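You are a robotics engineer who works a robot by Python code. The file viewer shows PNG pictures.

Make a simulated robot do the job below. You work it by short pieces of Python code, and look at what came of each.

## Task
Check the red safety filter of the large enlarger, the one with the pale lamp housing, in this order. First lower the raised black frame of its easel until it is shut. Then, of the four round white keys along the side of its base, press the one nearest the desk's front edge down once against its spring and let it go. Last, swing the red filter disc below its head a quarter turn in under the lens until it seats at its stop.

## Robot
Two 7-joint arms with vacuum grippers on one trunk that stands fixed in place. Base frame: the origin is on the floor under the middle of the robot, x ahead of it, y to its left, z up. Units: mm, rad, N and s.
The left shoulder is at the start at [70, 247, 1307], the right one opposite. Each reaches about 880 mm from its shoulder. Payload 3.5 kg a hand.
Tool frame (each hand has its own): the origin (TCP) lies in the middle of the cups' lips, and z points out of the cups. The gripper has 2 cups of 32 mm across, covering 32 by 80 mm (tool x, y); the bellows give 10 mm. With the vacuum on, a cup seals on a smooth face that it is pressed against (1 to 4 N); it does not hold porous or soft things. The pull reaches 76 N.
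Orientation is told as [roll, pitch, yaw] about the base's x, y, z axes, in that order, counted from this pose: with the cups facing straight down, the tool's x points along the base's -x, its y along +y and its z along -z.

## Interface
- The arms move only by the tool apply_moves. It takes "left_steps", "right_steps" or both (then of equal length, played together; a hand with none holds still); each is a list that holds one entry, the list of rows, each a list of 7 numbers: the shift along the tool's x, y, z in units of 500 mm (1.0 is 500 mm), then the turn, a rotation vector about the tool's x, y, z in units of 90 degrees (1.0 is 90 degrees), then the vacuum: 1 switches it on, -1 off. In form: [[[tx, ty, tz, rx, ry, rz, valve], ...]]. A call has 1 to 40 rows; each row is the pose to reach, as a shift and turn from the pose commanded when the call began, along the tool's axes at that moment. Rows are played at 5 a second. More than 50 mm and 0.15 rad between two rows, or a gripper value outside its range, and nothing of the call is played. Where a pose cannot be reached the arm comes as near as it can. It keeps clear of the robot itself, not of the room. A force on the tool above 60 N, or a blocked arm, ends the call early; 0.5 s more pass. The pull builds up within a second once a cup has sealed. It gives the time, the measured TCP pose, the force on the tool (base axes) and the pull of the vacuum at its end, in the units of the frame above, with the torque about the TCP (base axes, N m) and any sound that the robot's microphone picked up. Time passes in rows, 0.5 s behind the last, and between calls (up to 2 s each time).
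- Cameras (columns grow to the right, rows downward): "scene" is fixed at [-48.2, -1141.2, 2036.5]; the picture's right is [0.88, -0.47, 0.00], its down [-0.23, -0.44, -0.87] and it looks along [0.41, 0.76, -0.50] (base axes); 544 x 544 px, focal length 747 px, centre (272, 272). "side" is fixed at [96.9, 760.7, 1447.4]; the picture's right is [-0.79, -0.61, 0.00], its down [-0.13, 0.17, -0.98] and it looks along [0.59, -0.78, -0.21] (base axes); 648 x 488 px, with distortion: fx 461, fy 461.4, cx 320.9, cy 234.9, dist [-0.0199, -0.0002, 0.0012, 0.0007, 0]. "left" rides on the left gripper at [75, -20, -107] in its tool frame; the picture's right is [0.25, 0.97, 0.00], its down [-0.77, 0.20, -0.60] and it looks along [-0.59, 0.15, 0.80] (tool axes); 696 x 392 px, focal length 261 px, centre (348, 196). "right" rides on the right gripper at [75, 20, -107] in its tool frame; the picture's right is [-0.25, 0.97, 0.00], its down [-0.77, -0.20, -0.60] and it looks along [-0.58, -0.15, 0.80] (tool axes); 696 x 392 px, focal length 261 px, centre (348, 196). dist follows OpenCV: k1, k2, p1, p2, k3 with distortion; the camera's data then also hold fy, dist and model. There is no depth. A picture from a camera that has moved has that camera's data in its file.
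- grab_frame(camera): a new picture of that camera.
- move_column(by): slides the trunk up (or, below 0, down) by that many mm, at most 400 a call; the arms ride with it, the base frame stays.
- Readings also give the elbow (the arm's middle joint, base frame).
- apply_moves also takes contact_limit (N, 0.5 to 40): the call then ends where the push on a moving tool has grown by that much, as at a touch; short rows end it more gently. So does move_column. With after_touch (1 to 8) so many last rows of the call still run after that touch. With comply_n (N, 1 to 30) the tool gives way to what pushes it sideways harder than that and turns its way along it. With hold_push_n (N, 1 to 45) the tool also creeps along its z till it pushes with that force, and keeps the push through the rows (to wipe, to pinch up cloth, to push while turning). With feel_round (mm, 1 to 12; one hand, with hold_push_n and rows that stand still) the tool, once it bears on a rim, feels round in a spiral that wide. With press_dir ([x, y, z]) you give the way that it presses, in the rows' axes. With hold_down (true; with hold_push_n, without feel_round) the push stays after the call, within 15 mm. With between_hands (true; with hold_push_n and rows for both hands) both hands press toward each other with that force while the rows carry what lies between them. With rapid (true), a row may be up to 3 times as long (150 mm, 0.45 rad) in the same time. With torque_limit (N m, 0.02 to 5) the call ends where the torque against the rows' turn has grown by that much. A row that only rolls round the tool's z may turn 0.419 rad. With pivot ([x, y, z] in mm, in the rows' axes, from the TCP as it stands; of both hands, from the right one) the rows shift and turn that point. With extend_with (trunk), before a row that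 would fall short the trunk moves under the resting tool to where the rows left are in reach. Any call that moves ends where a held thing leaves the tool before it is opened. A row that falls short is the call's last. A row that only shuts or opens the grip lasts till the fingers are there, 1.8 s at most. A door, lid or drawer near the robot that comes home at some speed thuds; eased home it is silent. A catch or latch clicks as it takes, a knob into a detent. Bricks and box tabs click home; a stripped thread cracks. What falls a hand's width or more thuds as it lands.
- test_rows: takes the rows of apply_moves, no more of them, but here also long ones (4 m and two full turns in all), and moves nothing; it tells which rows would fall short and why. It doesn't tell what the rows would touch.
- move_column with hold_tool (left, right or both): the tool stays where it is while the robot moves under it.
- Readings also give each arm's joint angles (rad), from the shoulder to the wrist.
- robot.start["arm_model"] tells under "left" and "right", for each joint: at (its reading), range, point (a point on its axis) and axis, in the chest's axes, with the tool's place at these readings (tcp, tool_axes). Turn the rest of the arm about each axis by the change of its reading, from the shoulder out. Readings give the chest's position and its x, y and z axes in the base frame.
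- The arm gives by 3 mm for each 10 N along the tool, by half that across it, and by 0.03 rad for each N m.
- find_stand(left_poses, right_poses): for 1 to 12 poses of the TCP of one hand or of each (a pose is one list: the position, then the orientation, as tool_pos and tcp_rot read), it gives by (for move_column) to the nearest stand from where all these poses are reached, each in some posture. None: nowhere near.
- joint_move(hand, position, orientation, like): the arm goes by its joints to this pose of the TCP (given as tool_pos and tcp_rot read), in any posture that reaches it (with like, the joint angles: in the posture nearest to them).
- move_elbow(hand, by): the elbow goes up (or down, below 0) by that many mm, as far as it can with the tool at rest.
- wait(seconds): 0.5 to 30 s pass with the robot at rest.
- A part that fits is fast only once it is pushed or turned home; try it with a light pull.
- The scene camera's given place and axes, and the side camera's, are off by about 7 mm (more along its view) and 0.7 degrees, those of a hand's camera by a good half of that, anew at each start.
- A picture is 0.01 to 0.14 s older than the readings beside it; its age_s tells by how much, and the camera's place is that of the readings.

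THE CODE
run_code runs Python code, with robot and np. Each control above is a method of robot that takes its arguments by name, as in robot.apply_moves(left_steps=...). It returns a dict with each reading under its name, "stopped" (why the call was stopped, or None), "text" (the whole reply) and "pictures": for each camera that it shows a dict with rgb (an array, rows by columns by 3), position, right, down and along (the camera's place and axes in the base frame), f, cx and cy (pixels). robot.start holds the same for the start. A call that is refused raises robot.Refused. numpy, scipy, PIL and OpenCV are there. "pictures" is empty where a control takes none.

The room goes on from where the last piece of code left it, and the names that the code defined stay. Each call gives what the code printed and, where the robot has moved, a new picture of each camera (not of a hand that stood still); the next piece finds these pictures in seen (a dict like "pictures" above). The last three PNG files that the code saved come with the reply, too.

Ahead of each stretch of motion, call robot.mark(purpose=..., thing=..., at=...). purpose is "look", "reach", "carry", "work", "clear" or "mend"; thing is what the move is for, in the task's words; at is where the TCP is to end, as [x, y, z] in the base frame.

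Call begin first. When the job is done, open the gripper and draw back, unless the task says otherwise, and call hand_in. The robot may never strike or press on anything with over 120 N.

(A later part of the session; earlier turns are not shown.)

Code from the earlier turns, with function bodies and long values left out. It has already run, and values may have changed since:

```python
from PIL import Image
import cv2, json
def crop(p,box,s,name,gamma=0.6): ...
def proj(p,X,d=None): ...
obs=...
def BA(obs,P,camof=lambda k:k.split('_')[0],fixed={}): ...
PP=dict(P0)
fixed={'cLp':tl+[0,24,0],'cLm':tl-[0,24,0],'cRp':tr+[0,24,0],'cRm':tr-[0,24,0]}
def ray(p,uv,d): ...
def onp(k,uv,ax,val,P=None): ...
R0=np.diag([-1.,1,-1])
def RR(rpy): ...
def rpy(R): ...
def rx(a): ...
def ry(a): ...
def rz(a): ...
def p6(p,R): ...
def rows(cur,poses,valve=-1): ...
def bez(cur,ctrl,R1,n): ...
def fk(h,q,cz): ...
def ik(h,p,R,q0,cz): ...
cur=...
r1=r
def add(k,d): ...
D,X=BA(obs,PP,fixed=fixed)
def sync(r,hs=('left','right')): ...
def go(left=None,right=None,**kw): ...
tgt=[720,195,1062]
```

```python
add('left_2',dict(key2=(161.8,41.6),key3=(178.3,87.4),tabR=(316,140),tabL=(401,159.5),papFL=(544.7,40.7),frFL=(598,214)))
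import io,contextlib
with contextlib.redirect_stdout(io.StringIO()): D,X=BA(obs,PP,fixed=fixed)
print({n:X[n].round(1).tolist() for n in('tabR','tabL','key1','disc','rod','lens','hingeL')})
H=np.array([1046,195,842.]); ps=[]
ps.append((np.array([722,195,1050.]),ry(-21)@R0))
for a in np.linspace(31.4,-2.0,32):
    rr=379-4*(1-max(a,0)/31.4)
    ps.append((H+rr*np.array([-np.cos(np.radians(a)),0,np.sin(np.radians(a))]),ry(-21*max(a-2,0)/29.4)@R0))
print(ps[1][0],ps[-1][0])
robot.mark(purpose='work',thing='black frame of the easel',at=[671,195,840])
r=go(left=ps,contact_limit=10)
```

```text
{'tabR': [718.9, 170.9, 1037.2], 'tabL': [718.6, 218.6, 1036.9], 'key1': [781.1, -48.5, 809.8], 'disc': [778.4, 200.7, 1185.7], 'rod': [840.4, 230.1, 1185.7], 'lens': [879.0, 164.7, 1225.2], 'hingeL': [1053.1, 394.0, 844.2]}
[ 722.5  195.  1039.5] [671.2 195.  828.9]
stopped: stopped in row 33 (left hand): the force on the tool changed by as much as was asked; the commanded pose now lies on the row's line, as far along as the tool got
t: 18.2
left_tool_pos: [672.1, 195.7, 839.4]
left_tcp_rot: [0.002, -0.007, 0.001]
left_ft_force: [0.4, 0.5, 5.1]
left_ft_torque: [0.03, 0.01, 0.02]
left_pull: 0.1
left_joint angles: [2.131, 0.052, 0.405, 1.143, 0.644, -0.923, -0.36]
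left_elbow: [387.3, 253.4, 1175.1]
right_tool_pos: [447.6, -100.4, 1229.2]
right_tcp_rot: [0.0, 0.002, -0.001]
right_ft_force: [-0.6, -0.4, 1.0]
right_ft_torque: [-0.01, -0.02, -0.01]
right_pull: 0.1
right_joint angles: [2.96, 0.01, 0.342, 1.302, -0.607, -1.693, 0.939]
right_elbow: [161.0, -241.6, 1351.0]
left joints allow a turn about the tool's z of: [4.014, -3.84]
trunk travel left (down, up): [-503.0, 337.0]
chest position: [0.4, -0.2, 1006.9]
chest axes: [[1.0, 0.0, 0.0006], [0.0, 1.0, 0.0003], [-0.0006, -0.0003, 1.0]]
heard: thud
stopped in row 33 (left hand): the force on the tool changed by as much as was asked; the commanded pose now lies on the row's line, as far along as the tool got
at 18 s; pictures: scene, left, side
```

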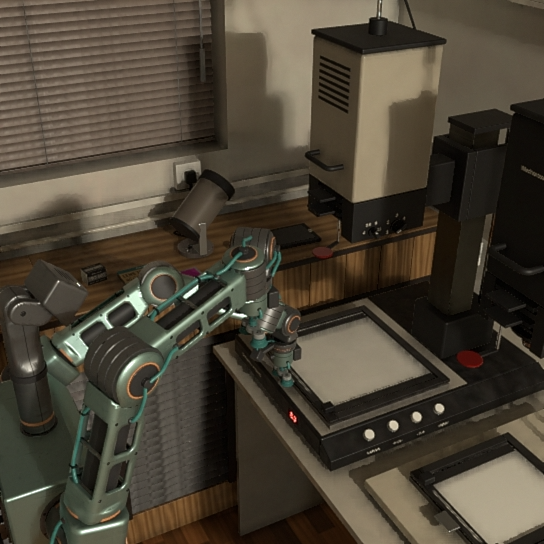

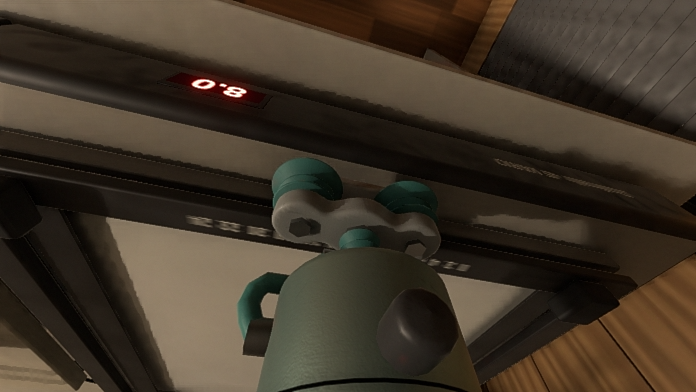

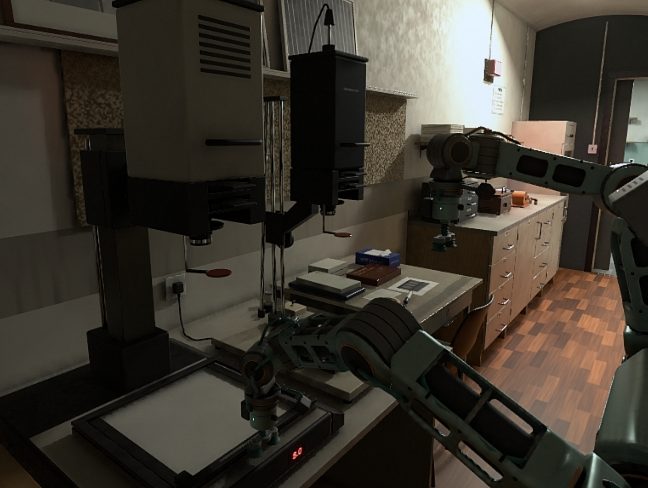

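```python
crop(seen['scene'],(225,290,475,480),5,'a.png',0.55)
crop(seen['side'],(60,340,360,488),4,'b.png',0.5)
crop(seen['left'],(0,0,696,392),2,'c.png',0.5)
```

```text
at 18 s; pictures: a.png, b.png, c.png
```

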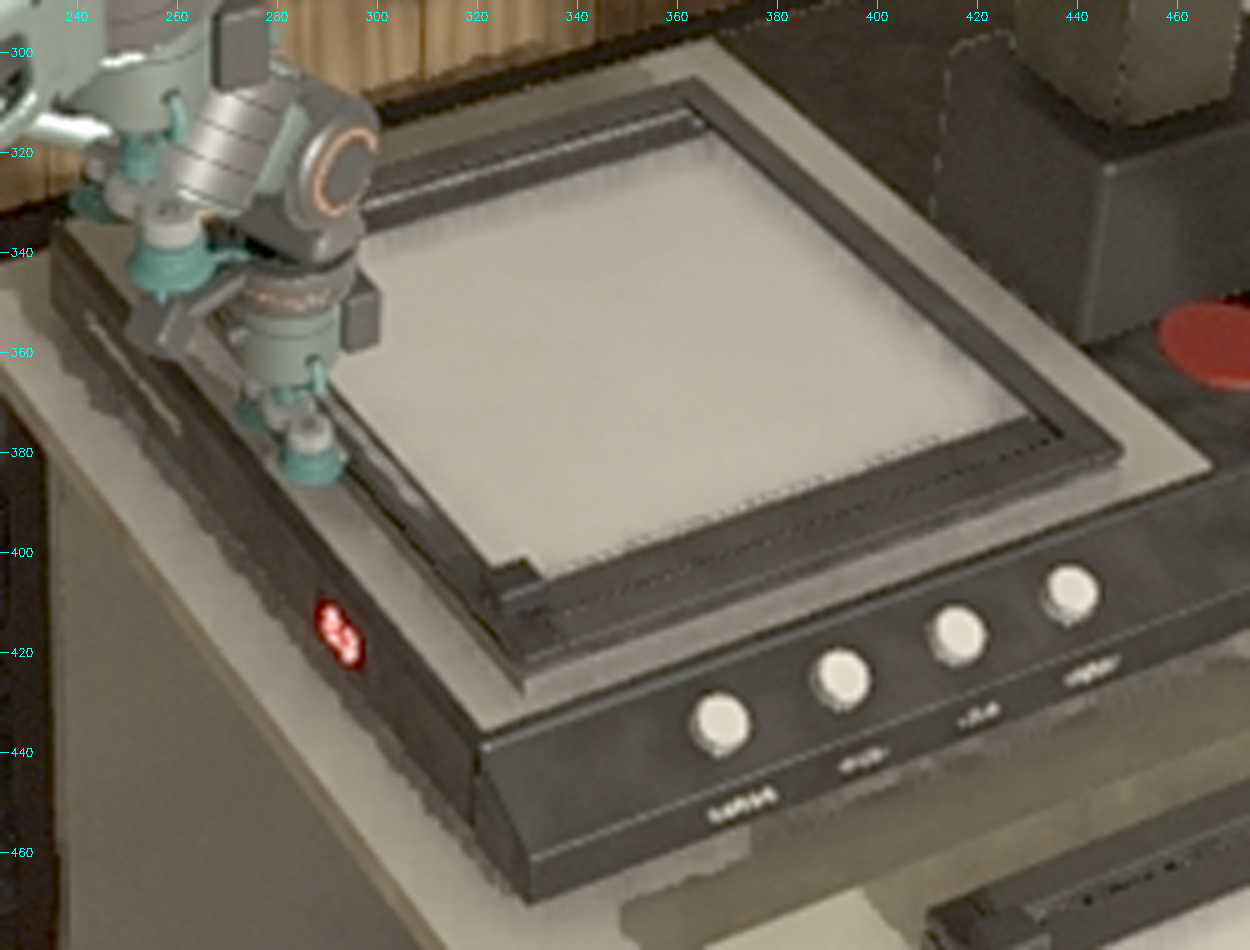

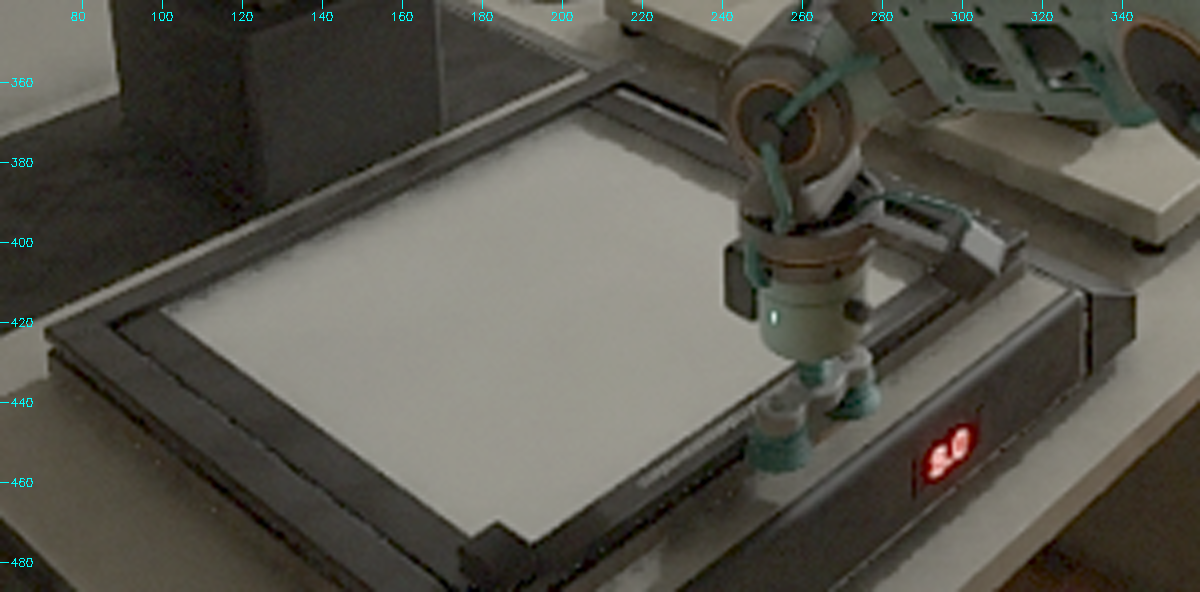

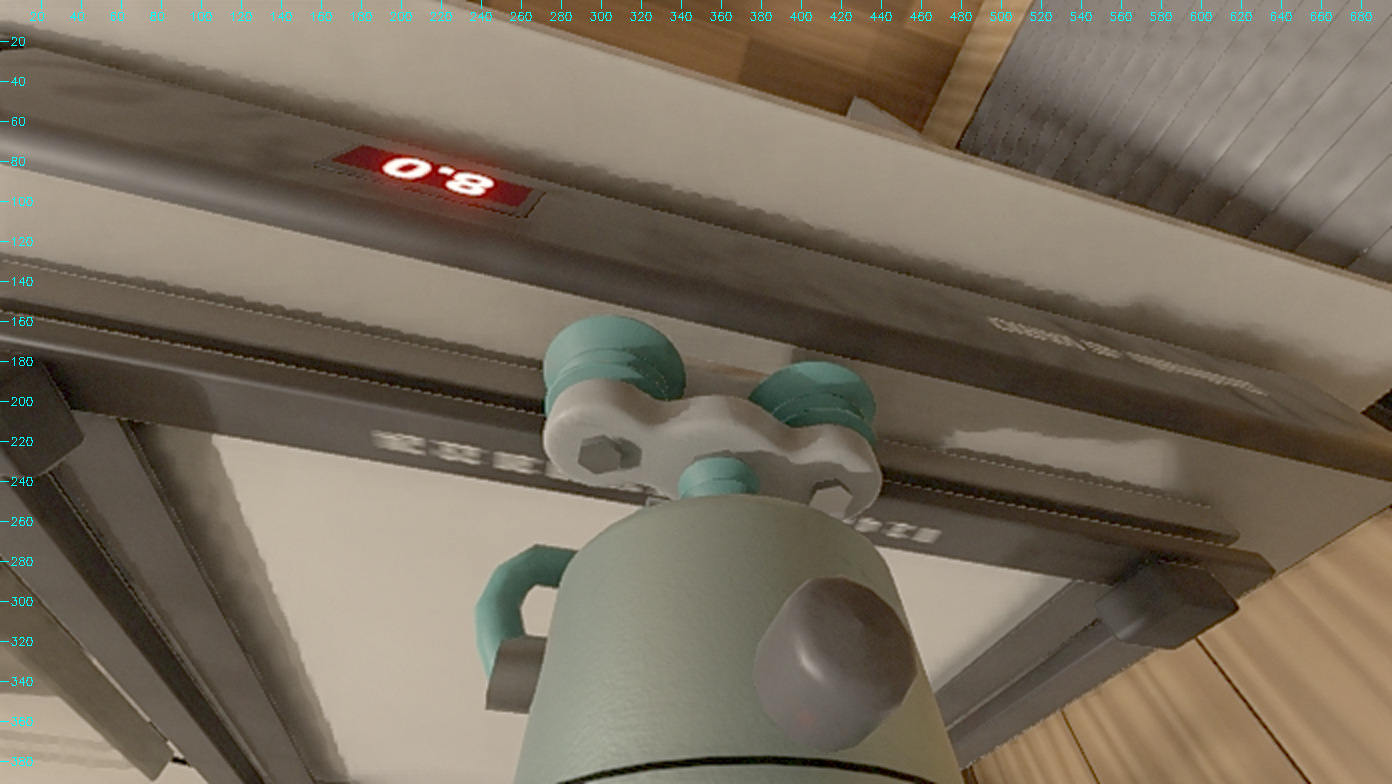

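```python
tgt=[655,230,965]
robot.mark(purpose='clear',thing='black frame of the easel',at=tgt)
r=go(left=bez(cur['left'],[[670,196,920],tgt],rz(-8)@ry(-18)@R0,8))
key=X['key1'].copy(); Rkey=rx(31.5)@ry(-14)@R0
pkey=key-24*Rkey[:,1]+[2,0,0]
print(robot.test_rows(right_steps=rows(cur['right'],bez(cur['right'],[pkey-Rkey[:,2]*150,pkey+Rkey[:,2]*18],Rkey,20)))['text'])
pre=pkey-Rkey[:,2]*40
robot.mark(purpose='reach',thing='round white key nearest the front edge',at=[float(v) for v in pre])
r=go(right=bez(cur['right'],[pkey-Rkey[:,2]*170,pre],Rkey,22))
```

```text
stopped: None
t: 20.2
left_tool_pos: [654.7, 230.8, 962.1]
left_tcp_rot: [0.003, -0.31, -0.143]
left_ft_force: [-0.2, 0.2, -0.3]
left_ft_torque: [0.01, 0.0, 0.03]
left_pull: 0.1
left_joint angles: [2.482, 0.23, 0.431, 1.48, 0.574, -0.675, -0.447]
left_elbow: [307.2, 313.4, 1268.6]
right_tool_pos: [448.3, -100.1, 1229.0]
right_tcp_rot: [0.0, 0.004, -0.001]
right_ft_force: [0.8, -0.2, -0.7]
right_ft_torque: [-0.02, 0.01, -0.01]
right_pull: 0.2
right_joint angles: [2.96, 0.01, 0.342, 1.302, -0.607, -1.693, 0.939]
right_elbow: [166.4, -238.8, 1355.3]
left joints allow a turn about the tool's z of: [3.316, -3.84]
trunk travel left (down, up): [-503.0, 337.0]
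chest position: [0.3, -0.8, 1006.1]
chest axes: [[1.0, 0.0, -0.0001], [0.0, 1.0, 0.0], [0.0001, 0.0, 1.0]]
every row is in reach
stopped: None
t: 25.0
left_tool_pos: [655.0, 230.8, 961.8]
left_tcp_rot: [0.0, -0.309, -0.142]
left_ft_force: [0.3, 0.5, -0.2]
left_ft_torque: [0.0, 0.0, 0.01]
left_pull: 0.1
left_joint angles: [2.482, 0.229, 0.429, 1.478, 0.574, -0.677, -0.447]
left_elbow: [307.2, 313.4, 1268.6]
right_tool_pos: [773.4, -87.0, 832.7]
right_tcp_rot: [0.567, -0.212, -0.129]
right_ft_force: [-0.2, 0.0, -0.5]
right_ft_torque: [0.03, 0.02, -0.02]
right_pull: 0.0
right_joint angles: [1.859, 0.019, 0.168, 0.7, -0.543, -0.805, 0.536]
right_elbow: [422.3, -249.4, 1078.9]
right joints allow a turn about the tool's z of: [3.84, -4.014]
trunk travel left (down, up): [-503.0, 337.0]
chest position: [0.4, -0.8, 1006.1]
chest axes: [[1.0, 0.0, -0.0002], [0.0, 1.0, 0.0], [0.0002, 0.0, 1.0]]
at 25 s; pictures: scene, right, left, side
```

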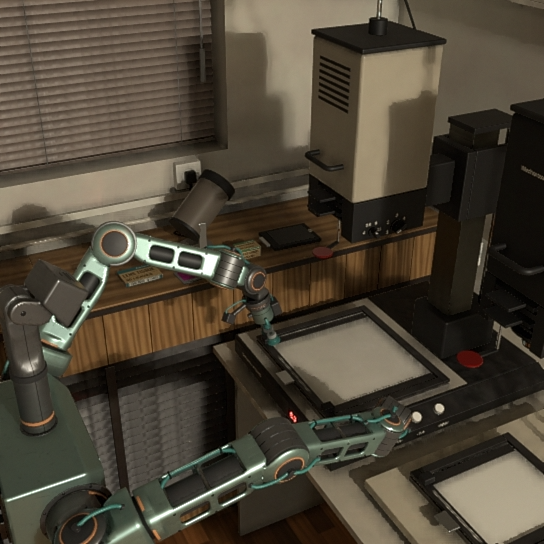

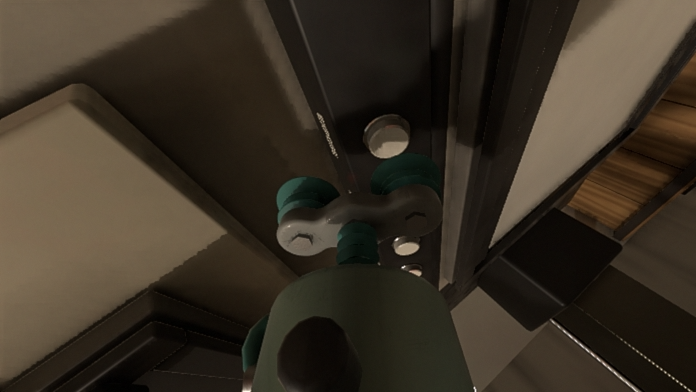

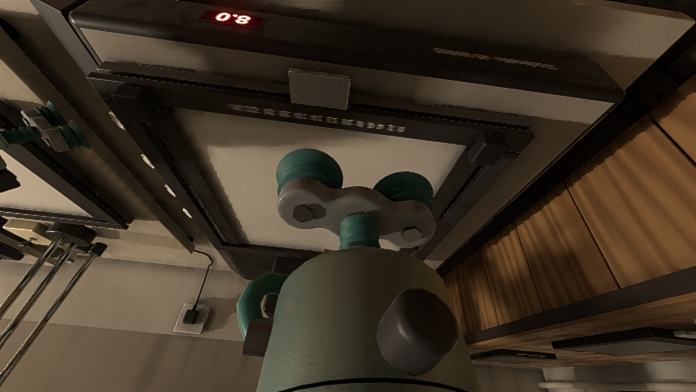

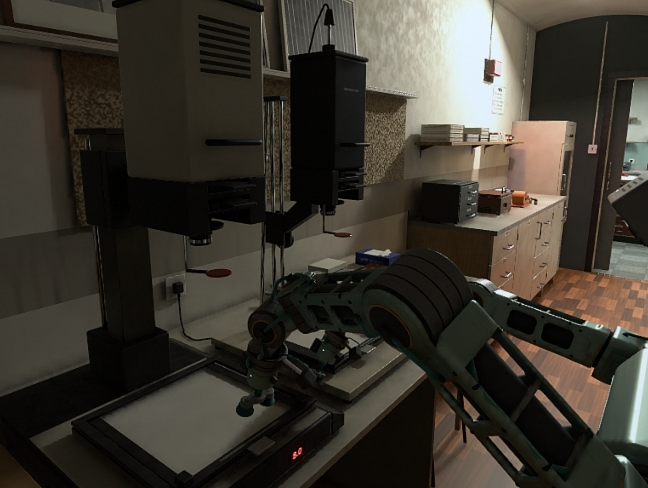

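```python
PP['left_3']=seen['left'];PP['right_3']=seen['right']
def over(p,d,box,s,name,curves,g=0.5):
    c=crop(p,box,s,name,g)
    for pts in curves:
        for u in proj(p,np.array(pts),d).reshape(-1,2):
            cv2.circle(c,(int((u[0]-box[0]+.5)*s),int((u[1]-box[1]+.5)*s)),2,(255,255,0),-1)
    Image.fromarray(c).save(name)
def circ(c,R,rad,n=24): return [c+rad*(R[:,0]*np.cos(a)+R[:,1]*np.sin(a)) for a in np.linspace(0,2*np.pi,n,endpoint=False)]+[c]
p,Rr=cur['right']
cv=[circ(X[k],rx(31.5),12) for k in('key1','key3')]+[circ(p+s*24*Rr[:,1],Rr,16) for s in(1,-1)]
over(seen['right'],D['right'],(260,95,460,285),6,'a.png',cv)
over(seen['left'],D['left'],(0,70,210,230),6,'b.png',cv)
```

```text
at 25 s; pictures: a.png, b.png
```

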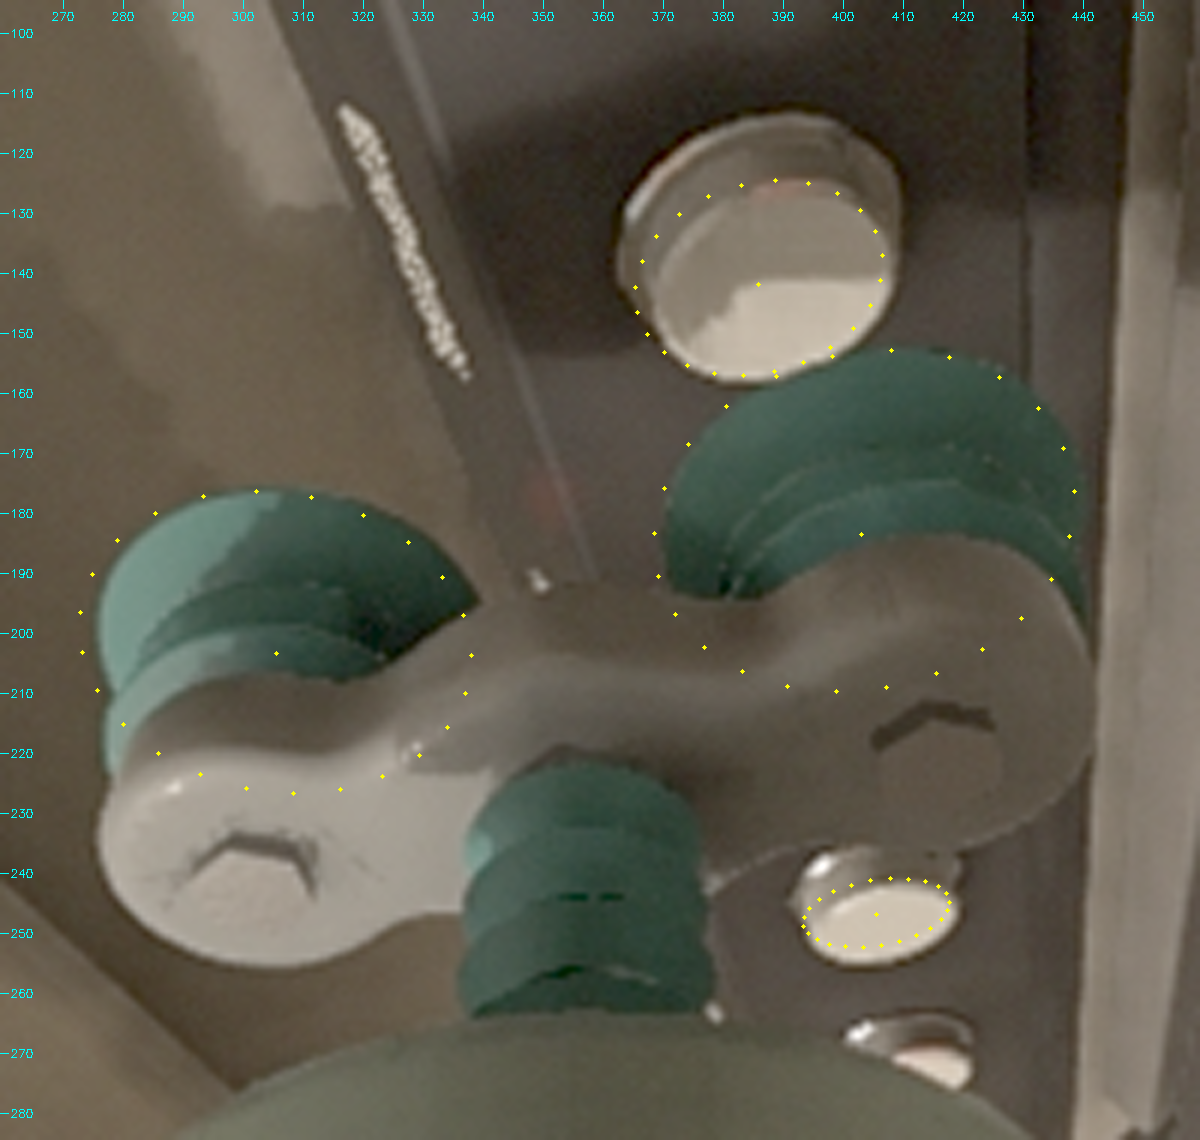

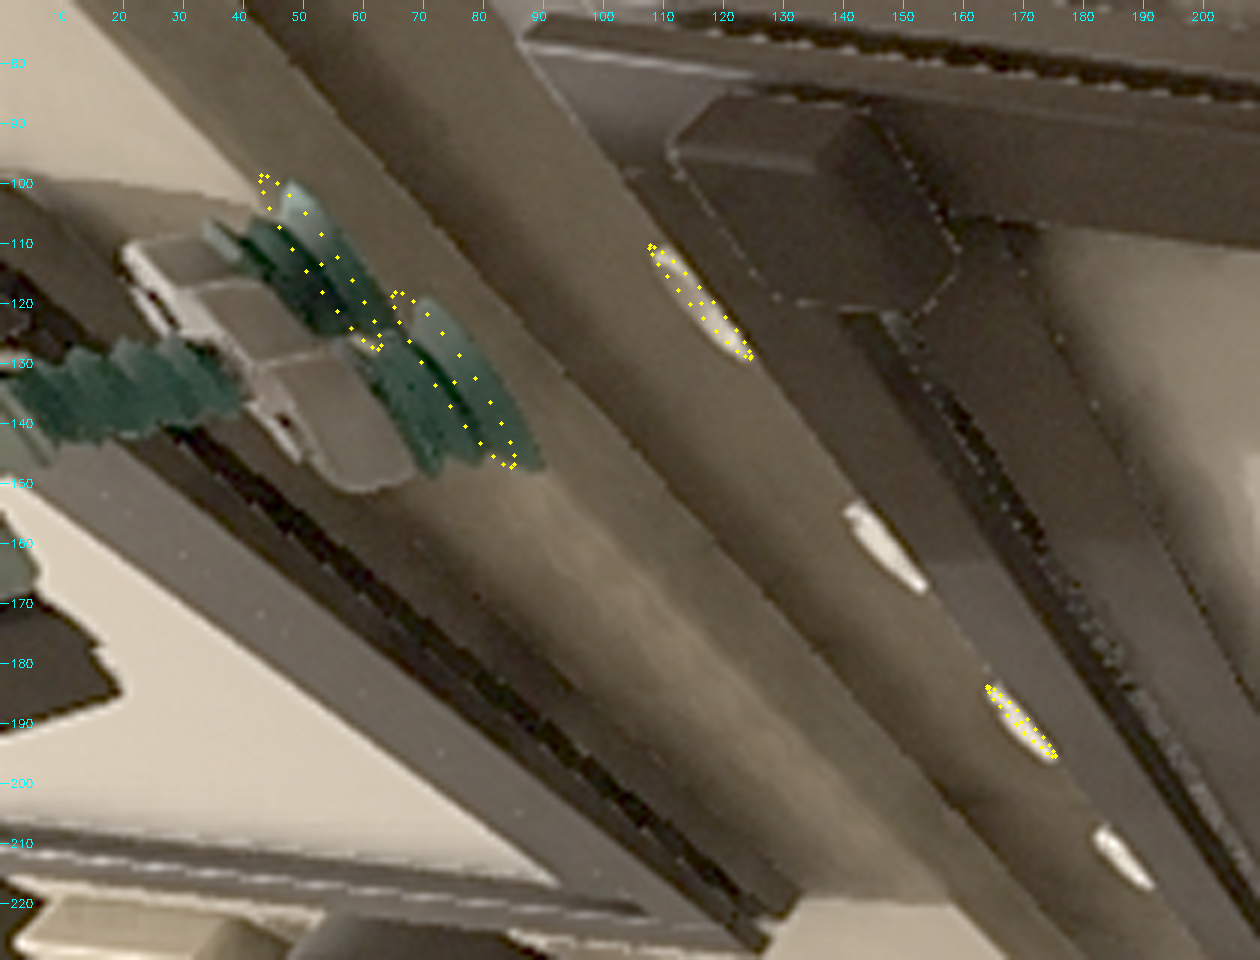

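```python
p,Rr=cur['right']; z=Rr[:,2]
ds=list(np.arange(5,41,5))+list(np.arange(42.5,63,2.5))
ps=[(p+z*d+np.array([3.,0,0])*min(1,d/25),Rr) for d in ds]
robot.mark(purpose='work',thing='round white key nearest the front edge',at=[float(v) for v in p+z*52+[3,0,0]])
pk0=p.copy()
r=go(right=ps,contact_limit=12)
print('went',(cur['right'][0]-pk0)@z)
pl=robot.grab_frame(camera='left')['pictures']['left'];pr=robot.grab_frame(camera='right')['pictures']['right']
cv=[circ(X[k],rx(31.5),12) for k in('key1',)]
over(pr,D['right'],(260,110,480,285),5,'a.png',cv)
over(pl,D['left'],(50,70,180,190),8,'b.png',cv)
```

```text
stopped: stopped in row 17 (right hand): the force on the tool changed by as much as was asked; the commanded pose now lies on the row's line, as far along as the tool got
t: 29.2
left_tool_pos: [654.2, 230.9, 962.4]
left_tcp_rot: [0.002, -0.309, -0.141]
left_ft_force: [0.7, 0.0, 0.6]
left_ft_torque: [0.0, 0.0, 0.02]
left_pull: 0.0
left_joint angles: [2.482, 0.23, 0.429, 1.478, 0.574, -0.675, -0.447]
left_elbow: [306.2, 315.5, 1263.3]
right_tool_pos: [792.2, -59.8, 786.9]
right_tcp_rot: [0.569, -0.213, -0.125]
right_ft_force: [0.2, -5.1, 3.1]
right_ft_torque: [0.09, 0.04, 0.05]
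right_pull: 0.1
right_joint angles: [1.614, -0.04, 0.286, 0.33, -0.442, -0.958, 0.482]
right_elbow: [428.3, -220.2, 992.3]
right joints allow a turn about the tool's z of: [3.491, -3.491]
trunk travel left (down, up): [-504.0, 336.0]
chest position: [-0.2, -1.4, 1007.2]
chest axes: [[1.0, 0.0002, 0.0005], [-0.0002, 1.0, 0.0007], [-0.0005, -0.0007, 1.0]]
heard: click
stopped in row 17 (right hand): the force on the tool changed by as much as was asked; the commanded pose now lies on the row's line, as far along as the tool got
went 56.242954065316155
at 29 s; pictures: scene, right, side, a.png, b.png
```

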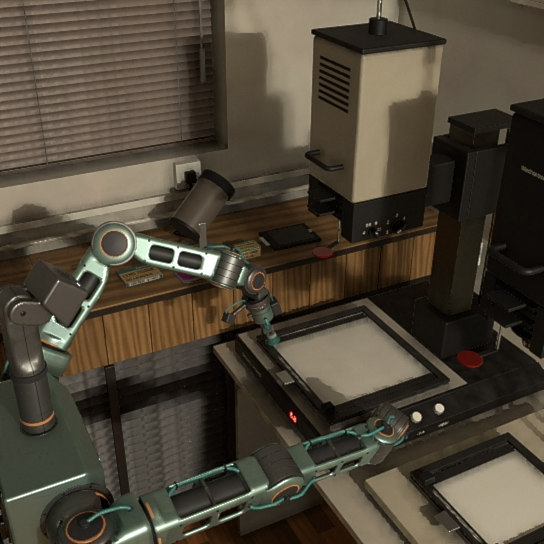

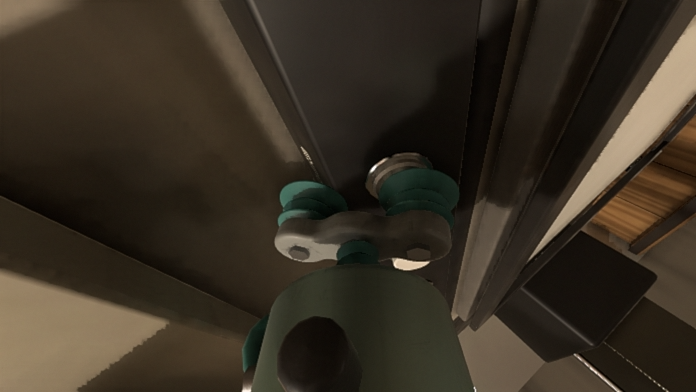

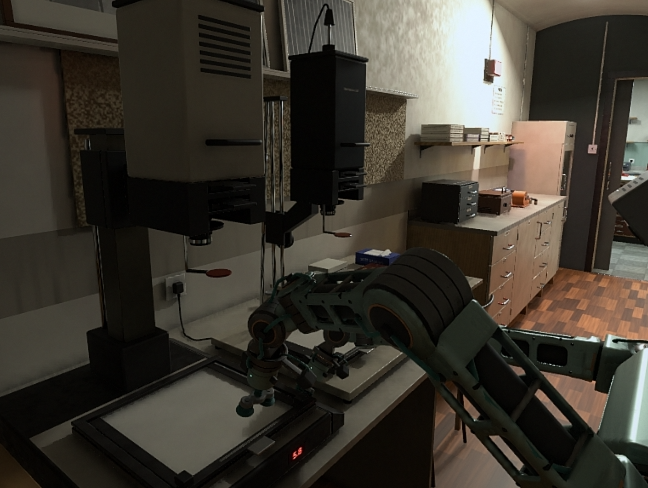

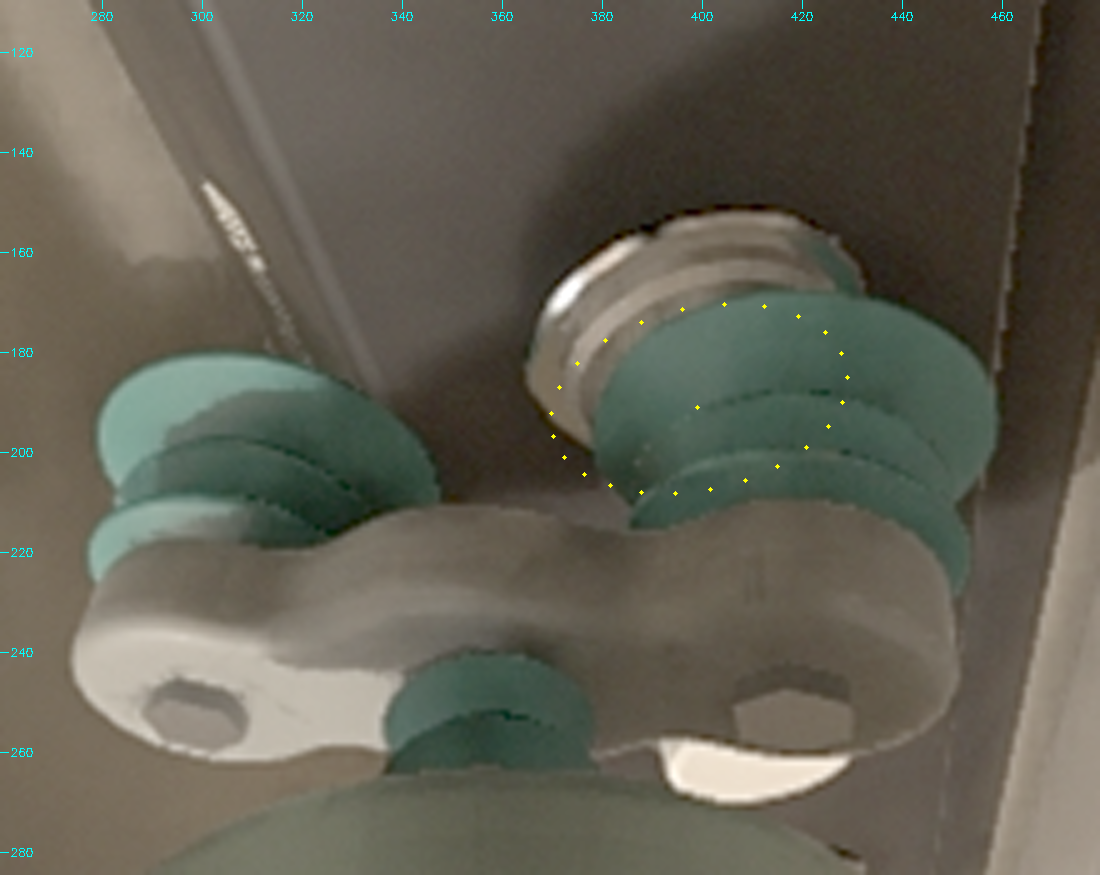

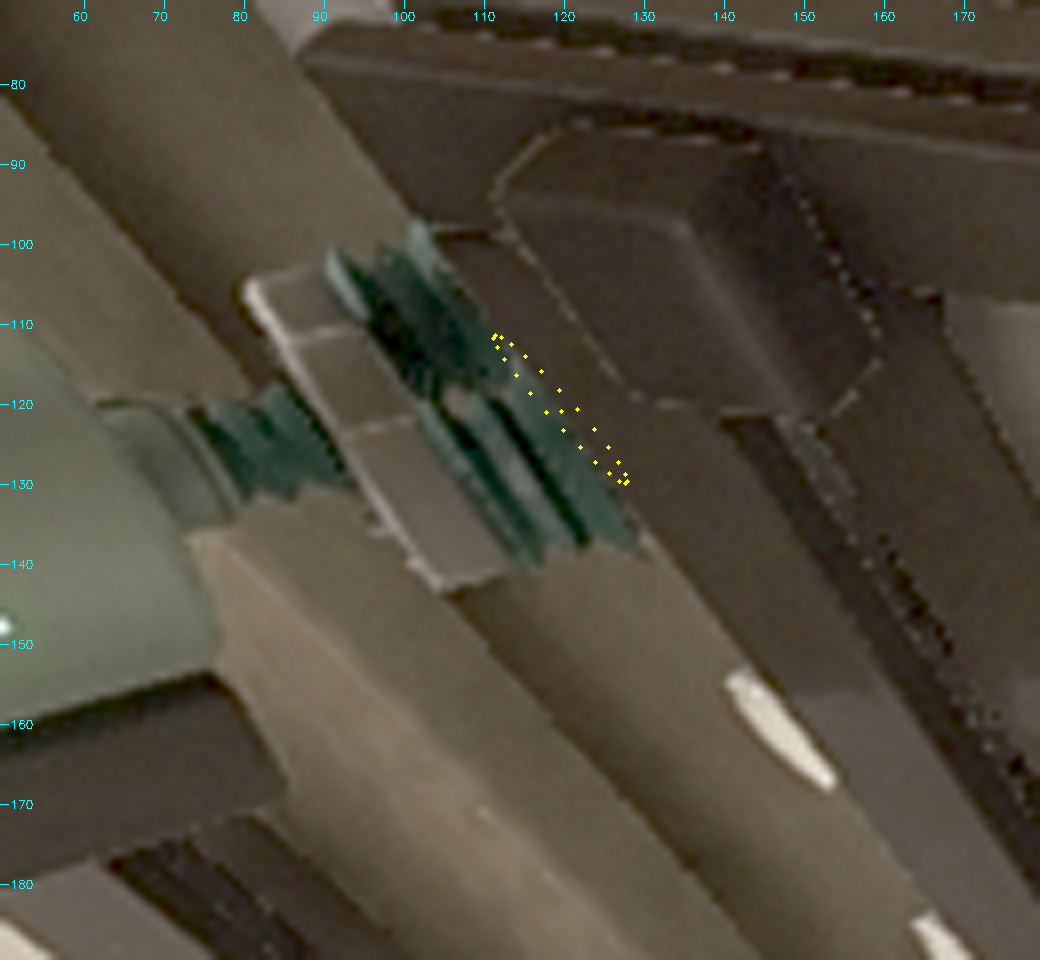

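```python
p,Rr=cur['right']; z=Rr[:,2]
tgt=[660,-150,930]
robot.mark(purpose='clear',thing='round white key nearest the front edge',at=tgt)
r=go(right=bez(cur['right'],[p-z*60,p-z*130,tgt],rx(20)@ry(-12)@R0,12))
piv=np.array([840.4,230,1185.7]); arm=68.6; a0=205.3
def fpose(a,back=0):
    yaw=-55+(a-a0)*68/90
    R=rz(yaw)@ry(-90)@R0
    c=piv+arm*np.array([np.cos(np.radians(a)),np.sin(np.radians(a)),0])
    return c-R[:,2]*(24+back),R
pre,Rp=fpose(a0,25)
ap=bez(cur['left'],[pre-Rp[:,2]*100,pre],Rp,20)
t=robot.test_rows(left_steps=rows(cur['left'],ap+[fpose(a0+d,-5) for d in range(0,101,10)]))['text'];print(t)
if 'every row' in t:
    robot.mark(purpose='reach',thing='red filter disc',at=[float(v) for v in pre])
    r=go(left=ap)
```

```text
stopped: None
t: 32.0
left_tool_pos: [655.0, 230.9, 961.8]
left_tcp_rot: [0.0, -0.309, -0.142]
left_ft_force: [0.3, -0.1, -0.2]
left_ft_torque: [0.03, 0.01, 0.0]
left_pull: 0.0
left_joint angles: [2.482, 0.229, 0.429, 1.478, 0.574, -0.675, -0.447]
left_elbow: [307.1, 316.6, 1266.3]
right_tool_pos: [658.8, -147.4, 930.4]
right_tcp_rot: [0.351, -0.191, -0.081]
right_ft_force: [0.7, 0.8, 0.3]
right_ft_torque: [0.08, -0.04, -0.02]
right_pull: 0.0
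right_joint angles: [2.407, -0.073, -0.122, 1.401, -0.635, -0.686, 0.508]
right_elbow: [330.1, -224.2, 1252.6]
right joints allow a turn about the tool's z of: [3.665, -2.793]
trunk travel left (down, up): [-504.0, 336.0]
chest position: [-0.1, -0.5, 1007.8]
chest axes: [[1.0, 0.0, -0.0003], [0.0, 1.0, -0.0001], [0.0003, 0.0001, 1.0]]
every row is in reach
stopped: None
t: 36.3
left_tool_pos: [750.8, 239.4, 1186.6]
left_tcp_rot: [0.387, -1.564, -1.348]
left_ft_force: [0.6, 0.0, -0.2]
left_ft_torque: [0.01, 0.02, 0.02]
left_pull: 0.1
left_joint angles: [2.171, 0.696, 0.86, 1.091, -0.447, -0.606, -0.916]
left_elbow: [319.7, 458.0, 1150.9]
right_tool_pos: [659.1, -147.2, 930.4]
right_tcp_rot: [0.349, -0.189, -0.079]
right_ft_force: [-0.1, 0.4, 0.2]
right_ft_torque: [-0.01, 0.02, 0.02]
right_pull: 0.1
right_joint angles: [2.405, -0.073, -0.122, 1.4, -0.637, -0.688, 0.508]
right_elbow: [332.6, -225.0, 1249.4]
left joints allow a turn about the tool's z of: [2.967, -5.061]
trunk travel left (down, up): [-504.0, 336.0]
chest position: [-0.1, -0.5, 1007.8]
chest axes: [[1.0, 0.0, -0.0003], [0.0, 1.0, -0.0001], [0.0003, 0.0001, 1.0]]
at 36 s; pictures: scene, right, left, side
```

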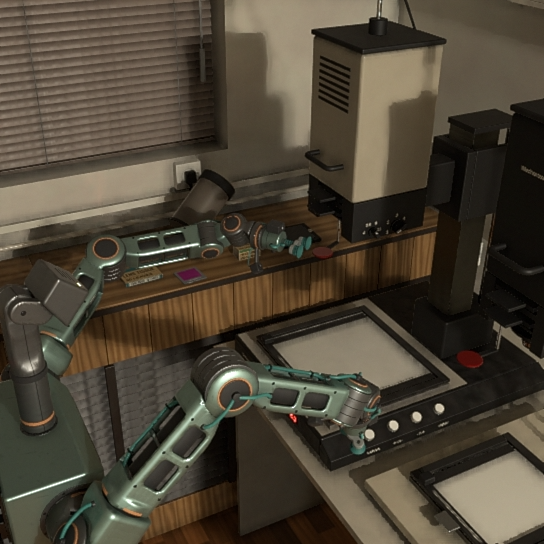

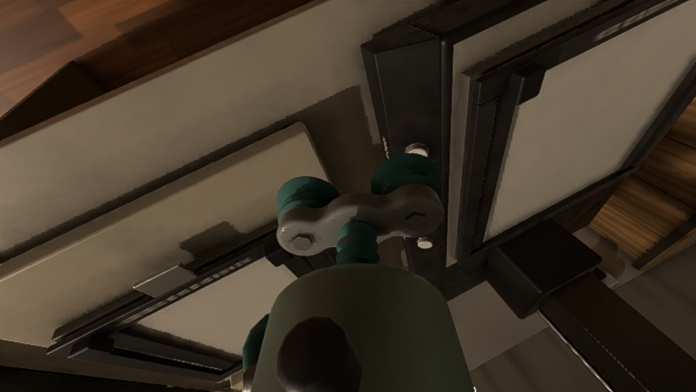

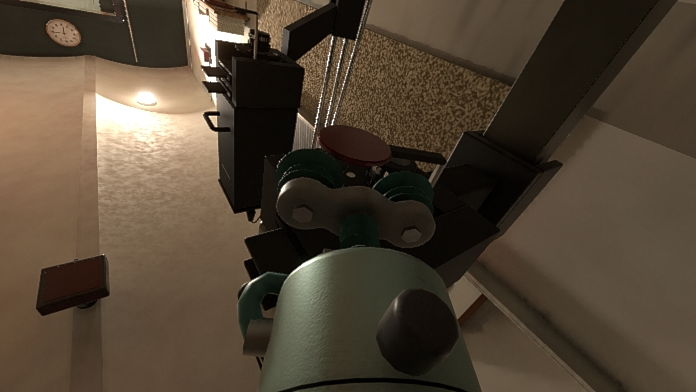

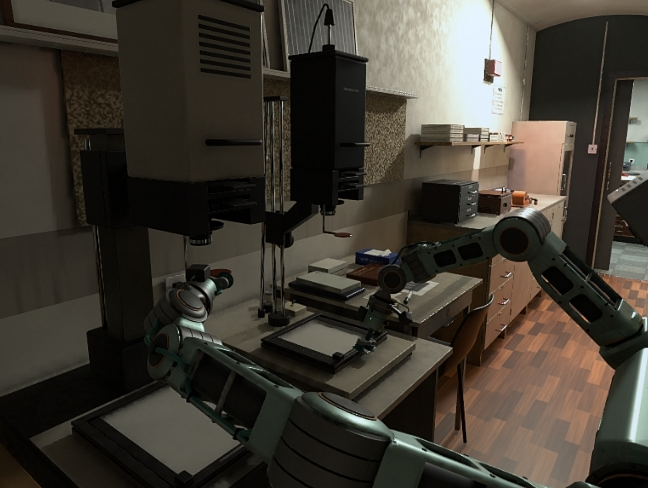

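```python
PP['left_4']=seen['left']
p,Rl=cur['left']
cv=[circ(X['disc'],np.eye(3),25),[piv],circ(X['lens'],np.eye(3),20)]+[circ(p+s*24*Rl[:,1],Rl,16) for s in(1,-1)]
over(seen['left'],D['left'],(265,100,475,240),6,'a.png',cv,0.45)
over(seen['scene'],D['scene'],(260,205,360,280),10,'b.png',cv,0.55)
```

```text
at 36 s; pictures: a.png, b.png
```

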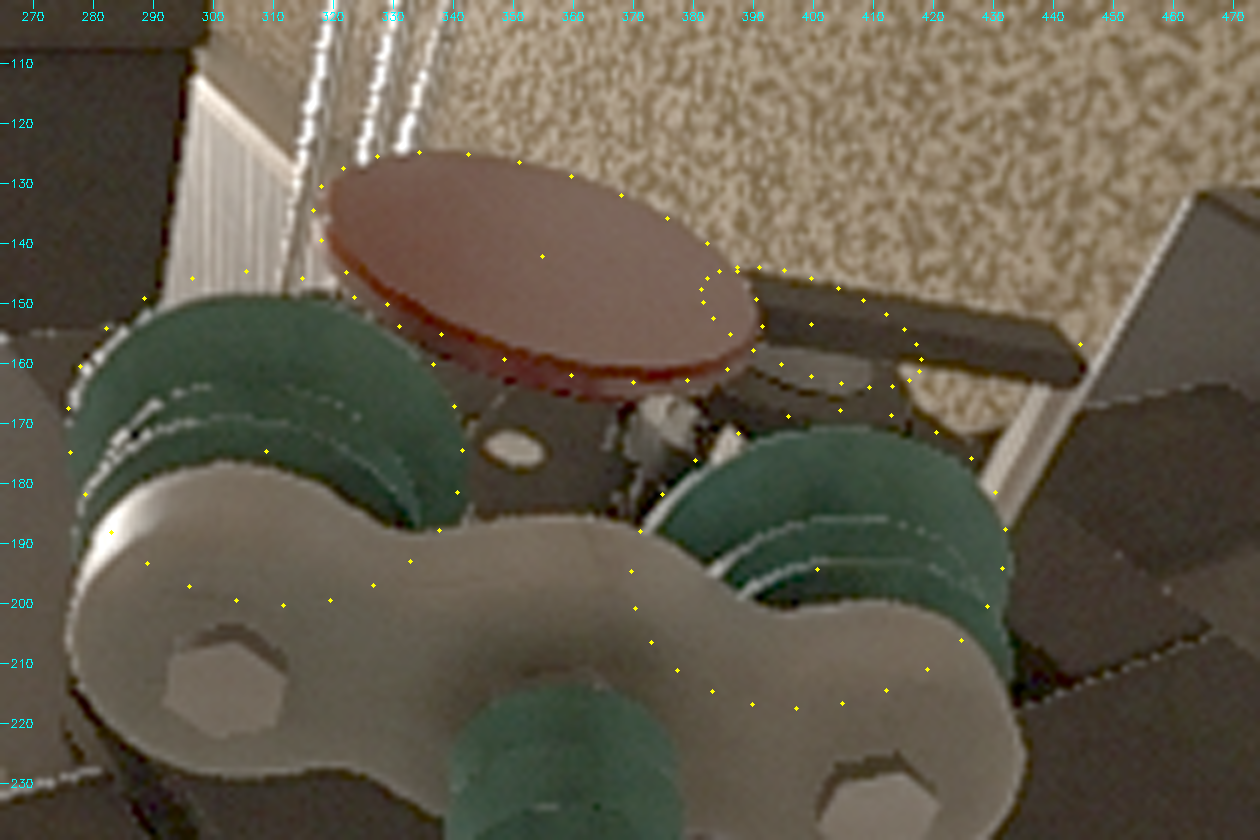

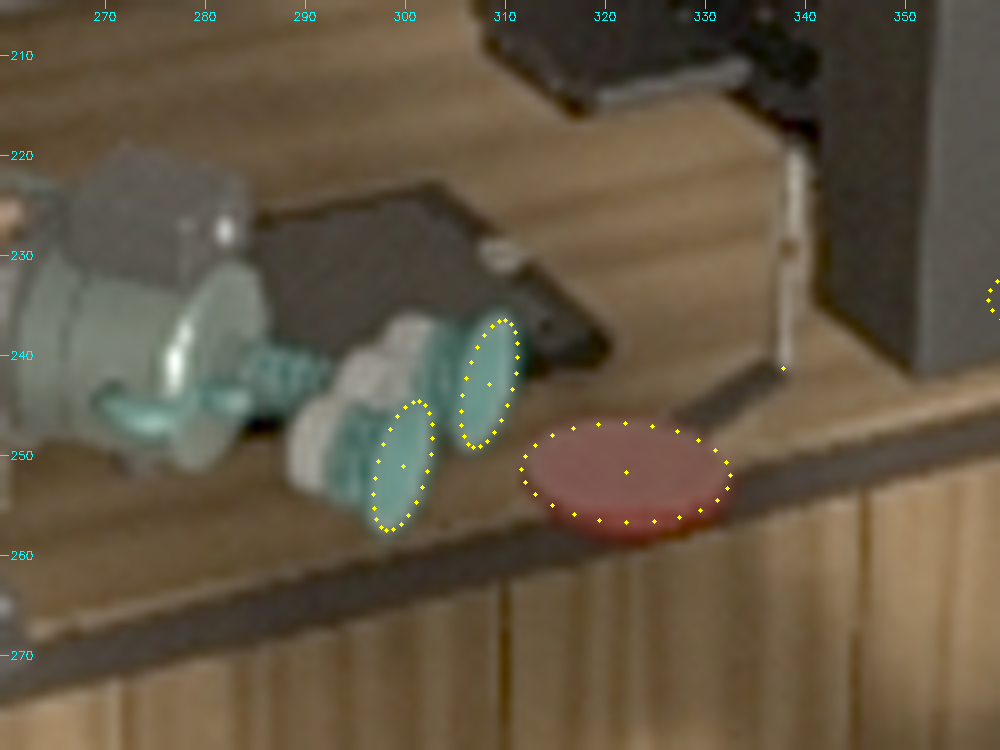

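```python
ps=[fpose(a0,b) for b in (19,12,6,0)]+[fpose(a0+d) for d in np.linspace(4.5,90,20)]
pe,Re=ps[-1]; dirn=np.array([np.cos(np.radians(17)),np.sin(np.radians(17)),0])
ps+=[(pe+dirn*d,Re) for d in (3,6,8,10,12,14,16,18,20,22)]
robot.mark(purpose='work',thing='red filter disc',at=[float(v) for v in pe+dirn*10])
r=go(left=ps,contact_limit=7)
print('past nominal',(cur['left'][0]-pe)@dirn)
dend=piv+arm*np.array([np.cos(np.radians(a0+90)),np.sin(np.radians(a0+90)),0])
cv=[circ(dend,np.eye(3),25),[piv]]
pl=robot.grab_frame(camera='left')['pictures']['left'];psd=robot.grab_frame(camera='side')['pictures']['side']
over(pl,D['left'],(265,100,515,290),5,'a.png',cv,0.45)
over(psd,D['side'],(150,205,290,310),8,'b.png',cv,0.5)
```

```text
stopped: stopped in row 32 (left hand): the force on the tool changed by as much as was asked; the commanded pose now lies on the row's line, as far along as the tool got
t: 43.7
left_tool_pos: [855.3, 164.3, 1187.0]
left_tcp_rot: [-1.376, -1.568, 1.606]
left_ft_force: [-5.4, -1.6, 0.0]
left_ft_torque: [-0.01, 0.01, 0.0]
left_pull: 0.0
left_joint angles: [2.18, 0.073, 0.89, 0.873, 0.661, 0.501, -0.545]
left_elbow: [372.1, 248.2, 1195.8]
right_tool_pos: [658.7, -147.0, 929.2]
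right_tcp_rot: [0.351, -0.191, -0.079]
right_ft_force: [0.0, -0.5, -0.1]
right_ft_torque: [-0.02, -0.01, 0.0]
right_pull: 0.1
right_joint angles: [2.405, -0.072, -0.122, 1.4, -0.637, -0.689, 0.508]
right_elbow: [332.6, -225.0, 1249.4]
left joints allow a turn about the tool's z of: [2.443, -5.76]
trunk travel left (down, up): [-504.0, 336.0]
chest position: [0.1, -0.2, 1007.6]
chest axes: [[1.0, 0.0, 0.0007], [0.0, 1.0, 0.0003], [-0.0007, -0.0003, 1.0]]
stopped in row 32 (left hand): the force on the tool changed by as much as was asked; the commanded pose now lies on the row's line, as far along as the tool got
past nominal 9.078821681134393
at 44 s; pictures: scene, left, side, a.png, b.png
```

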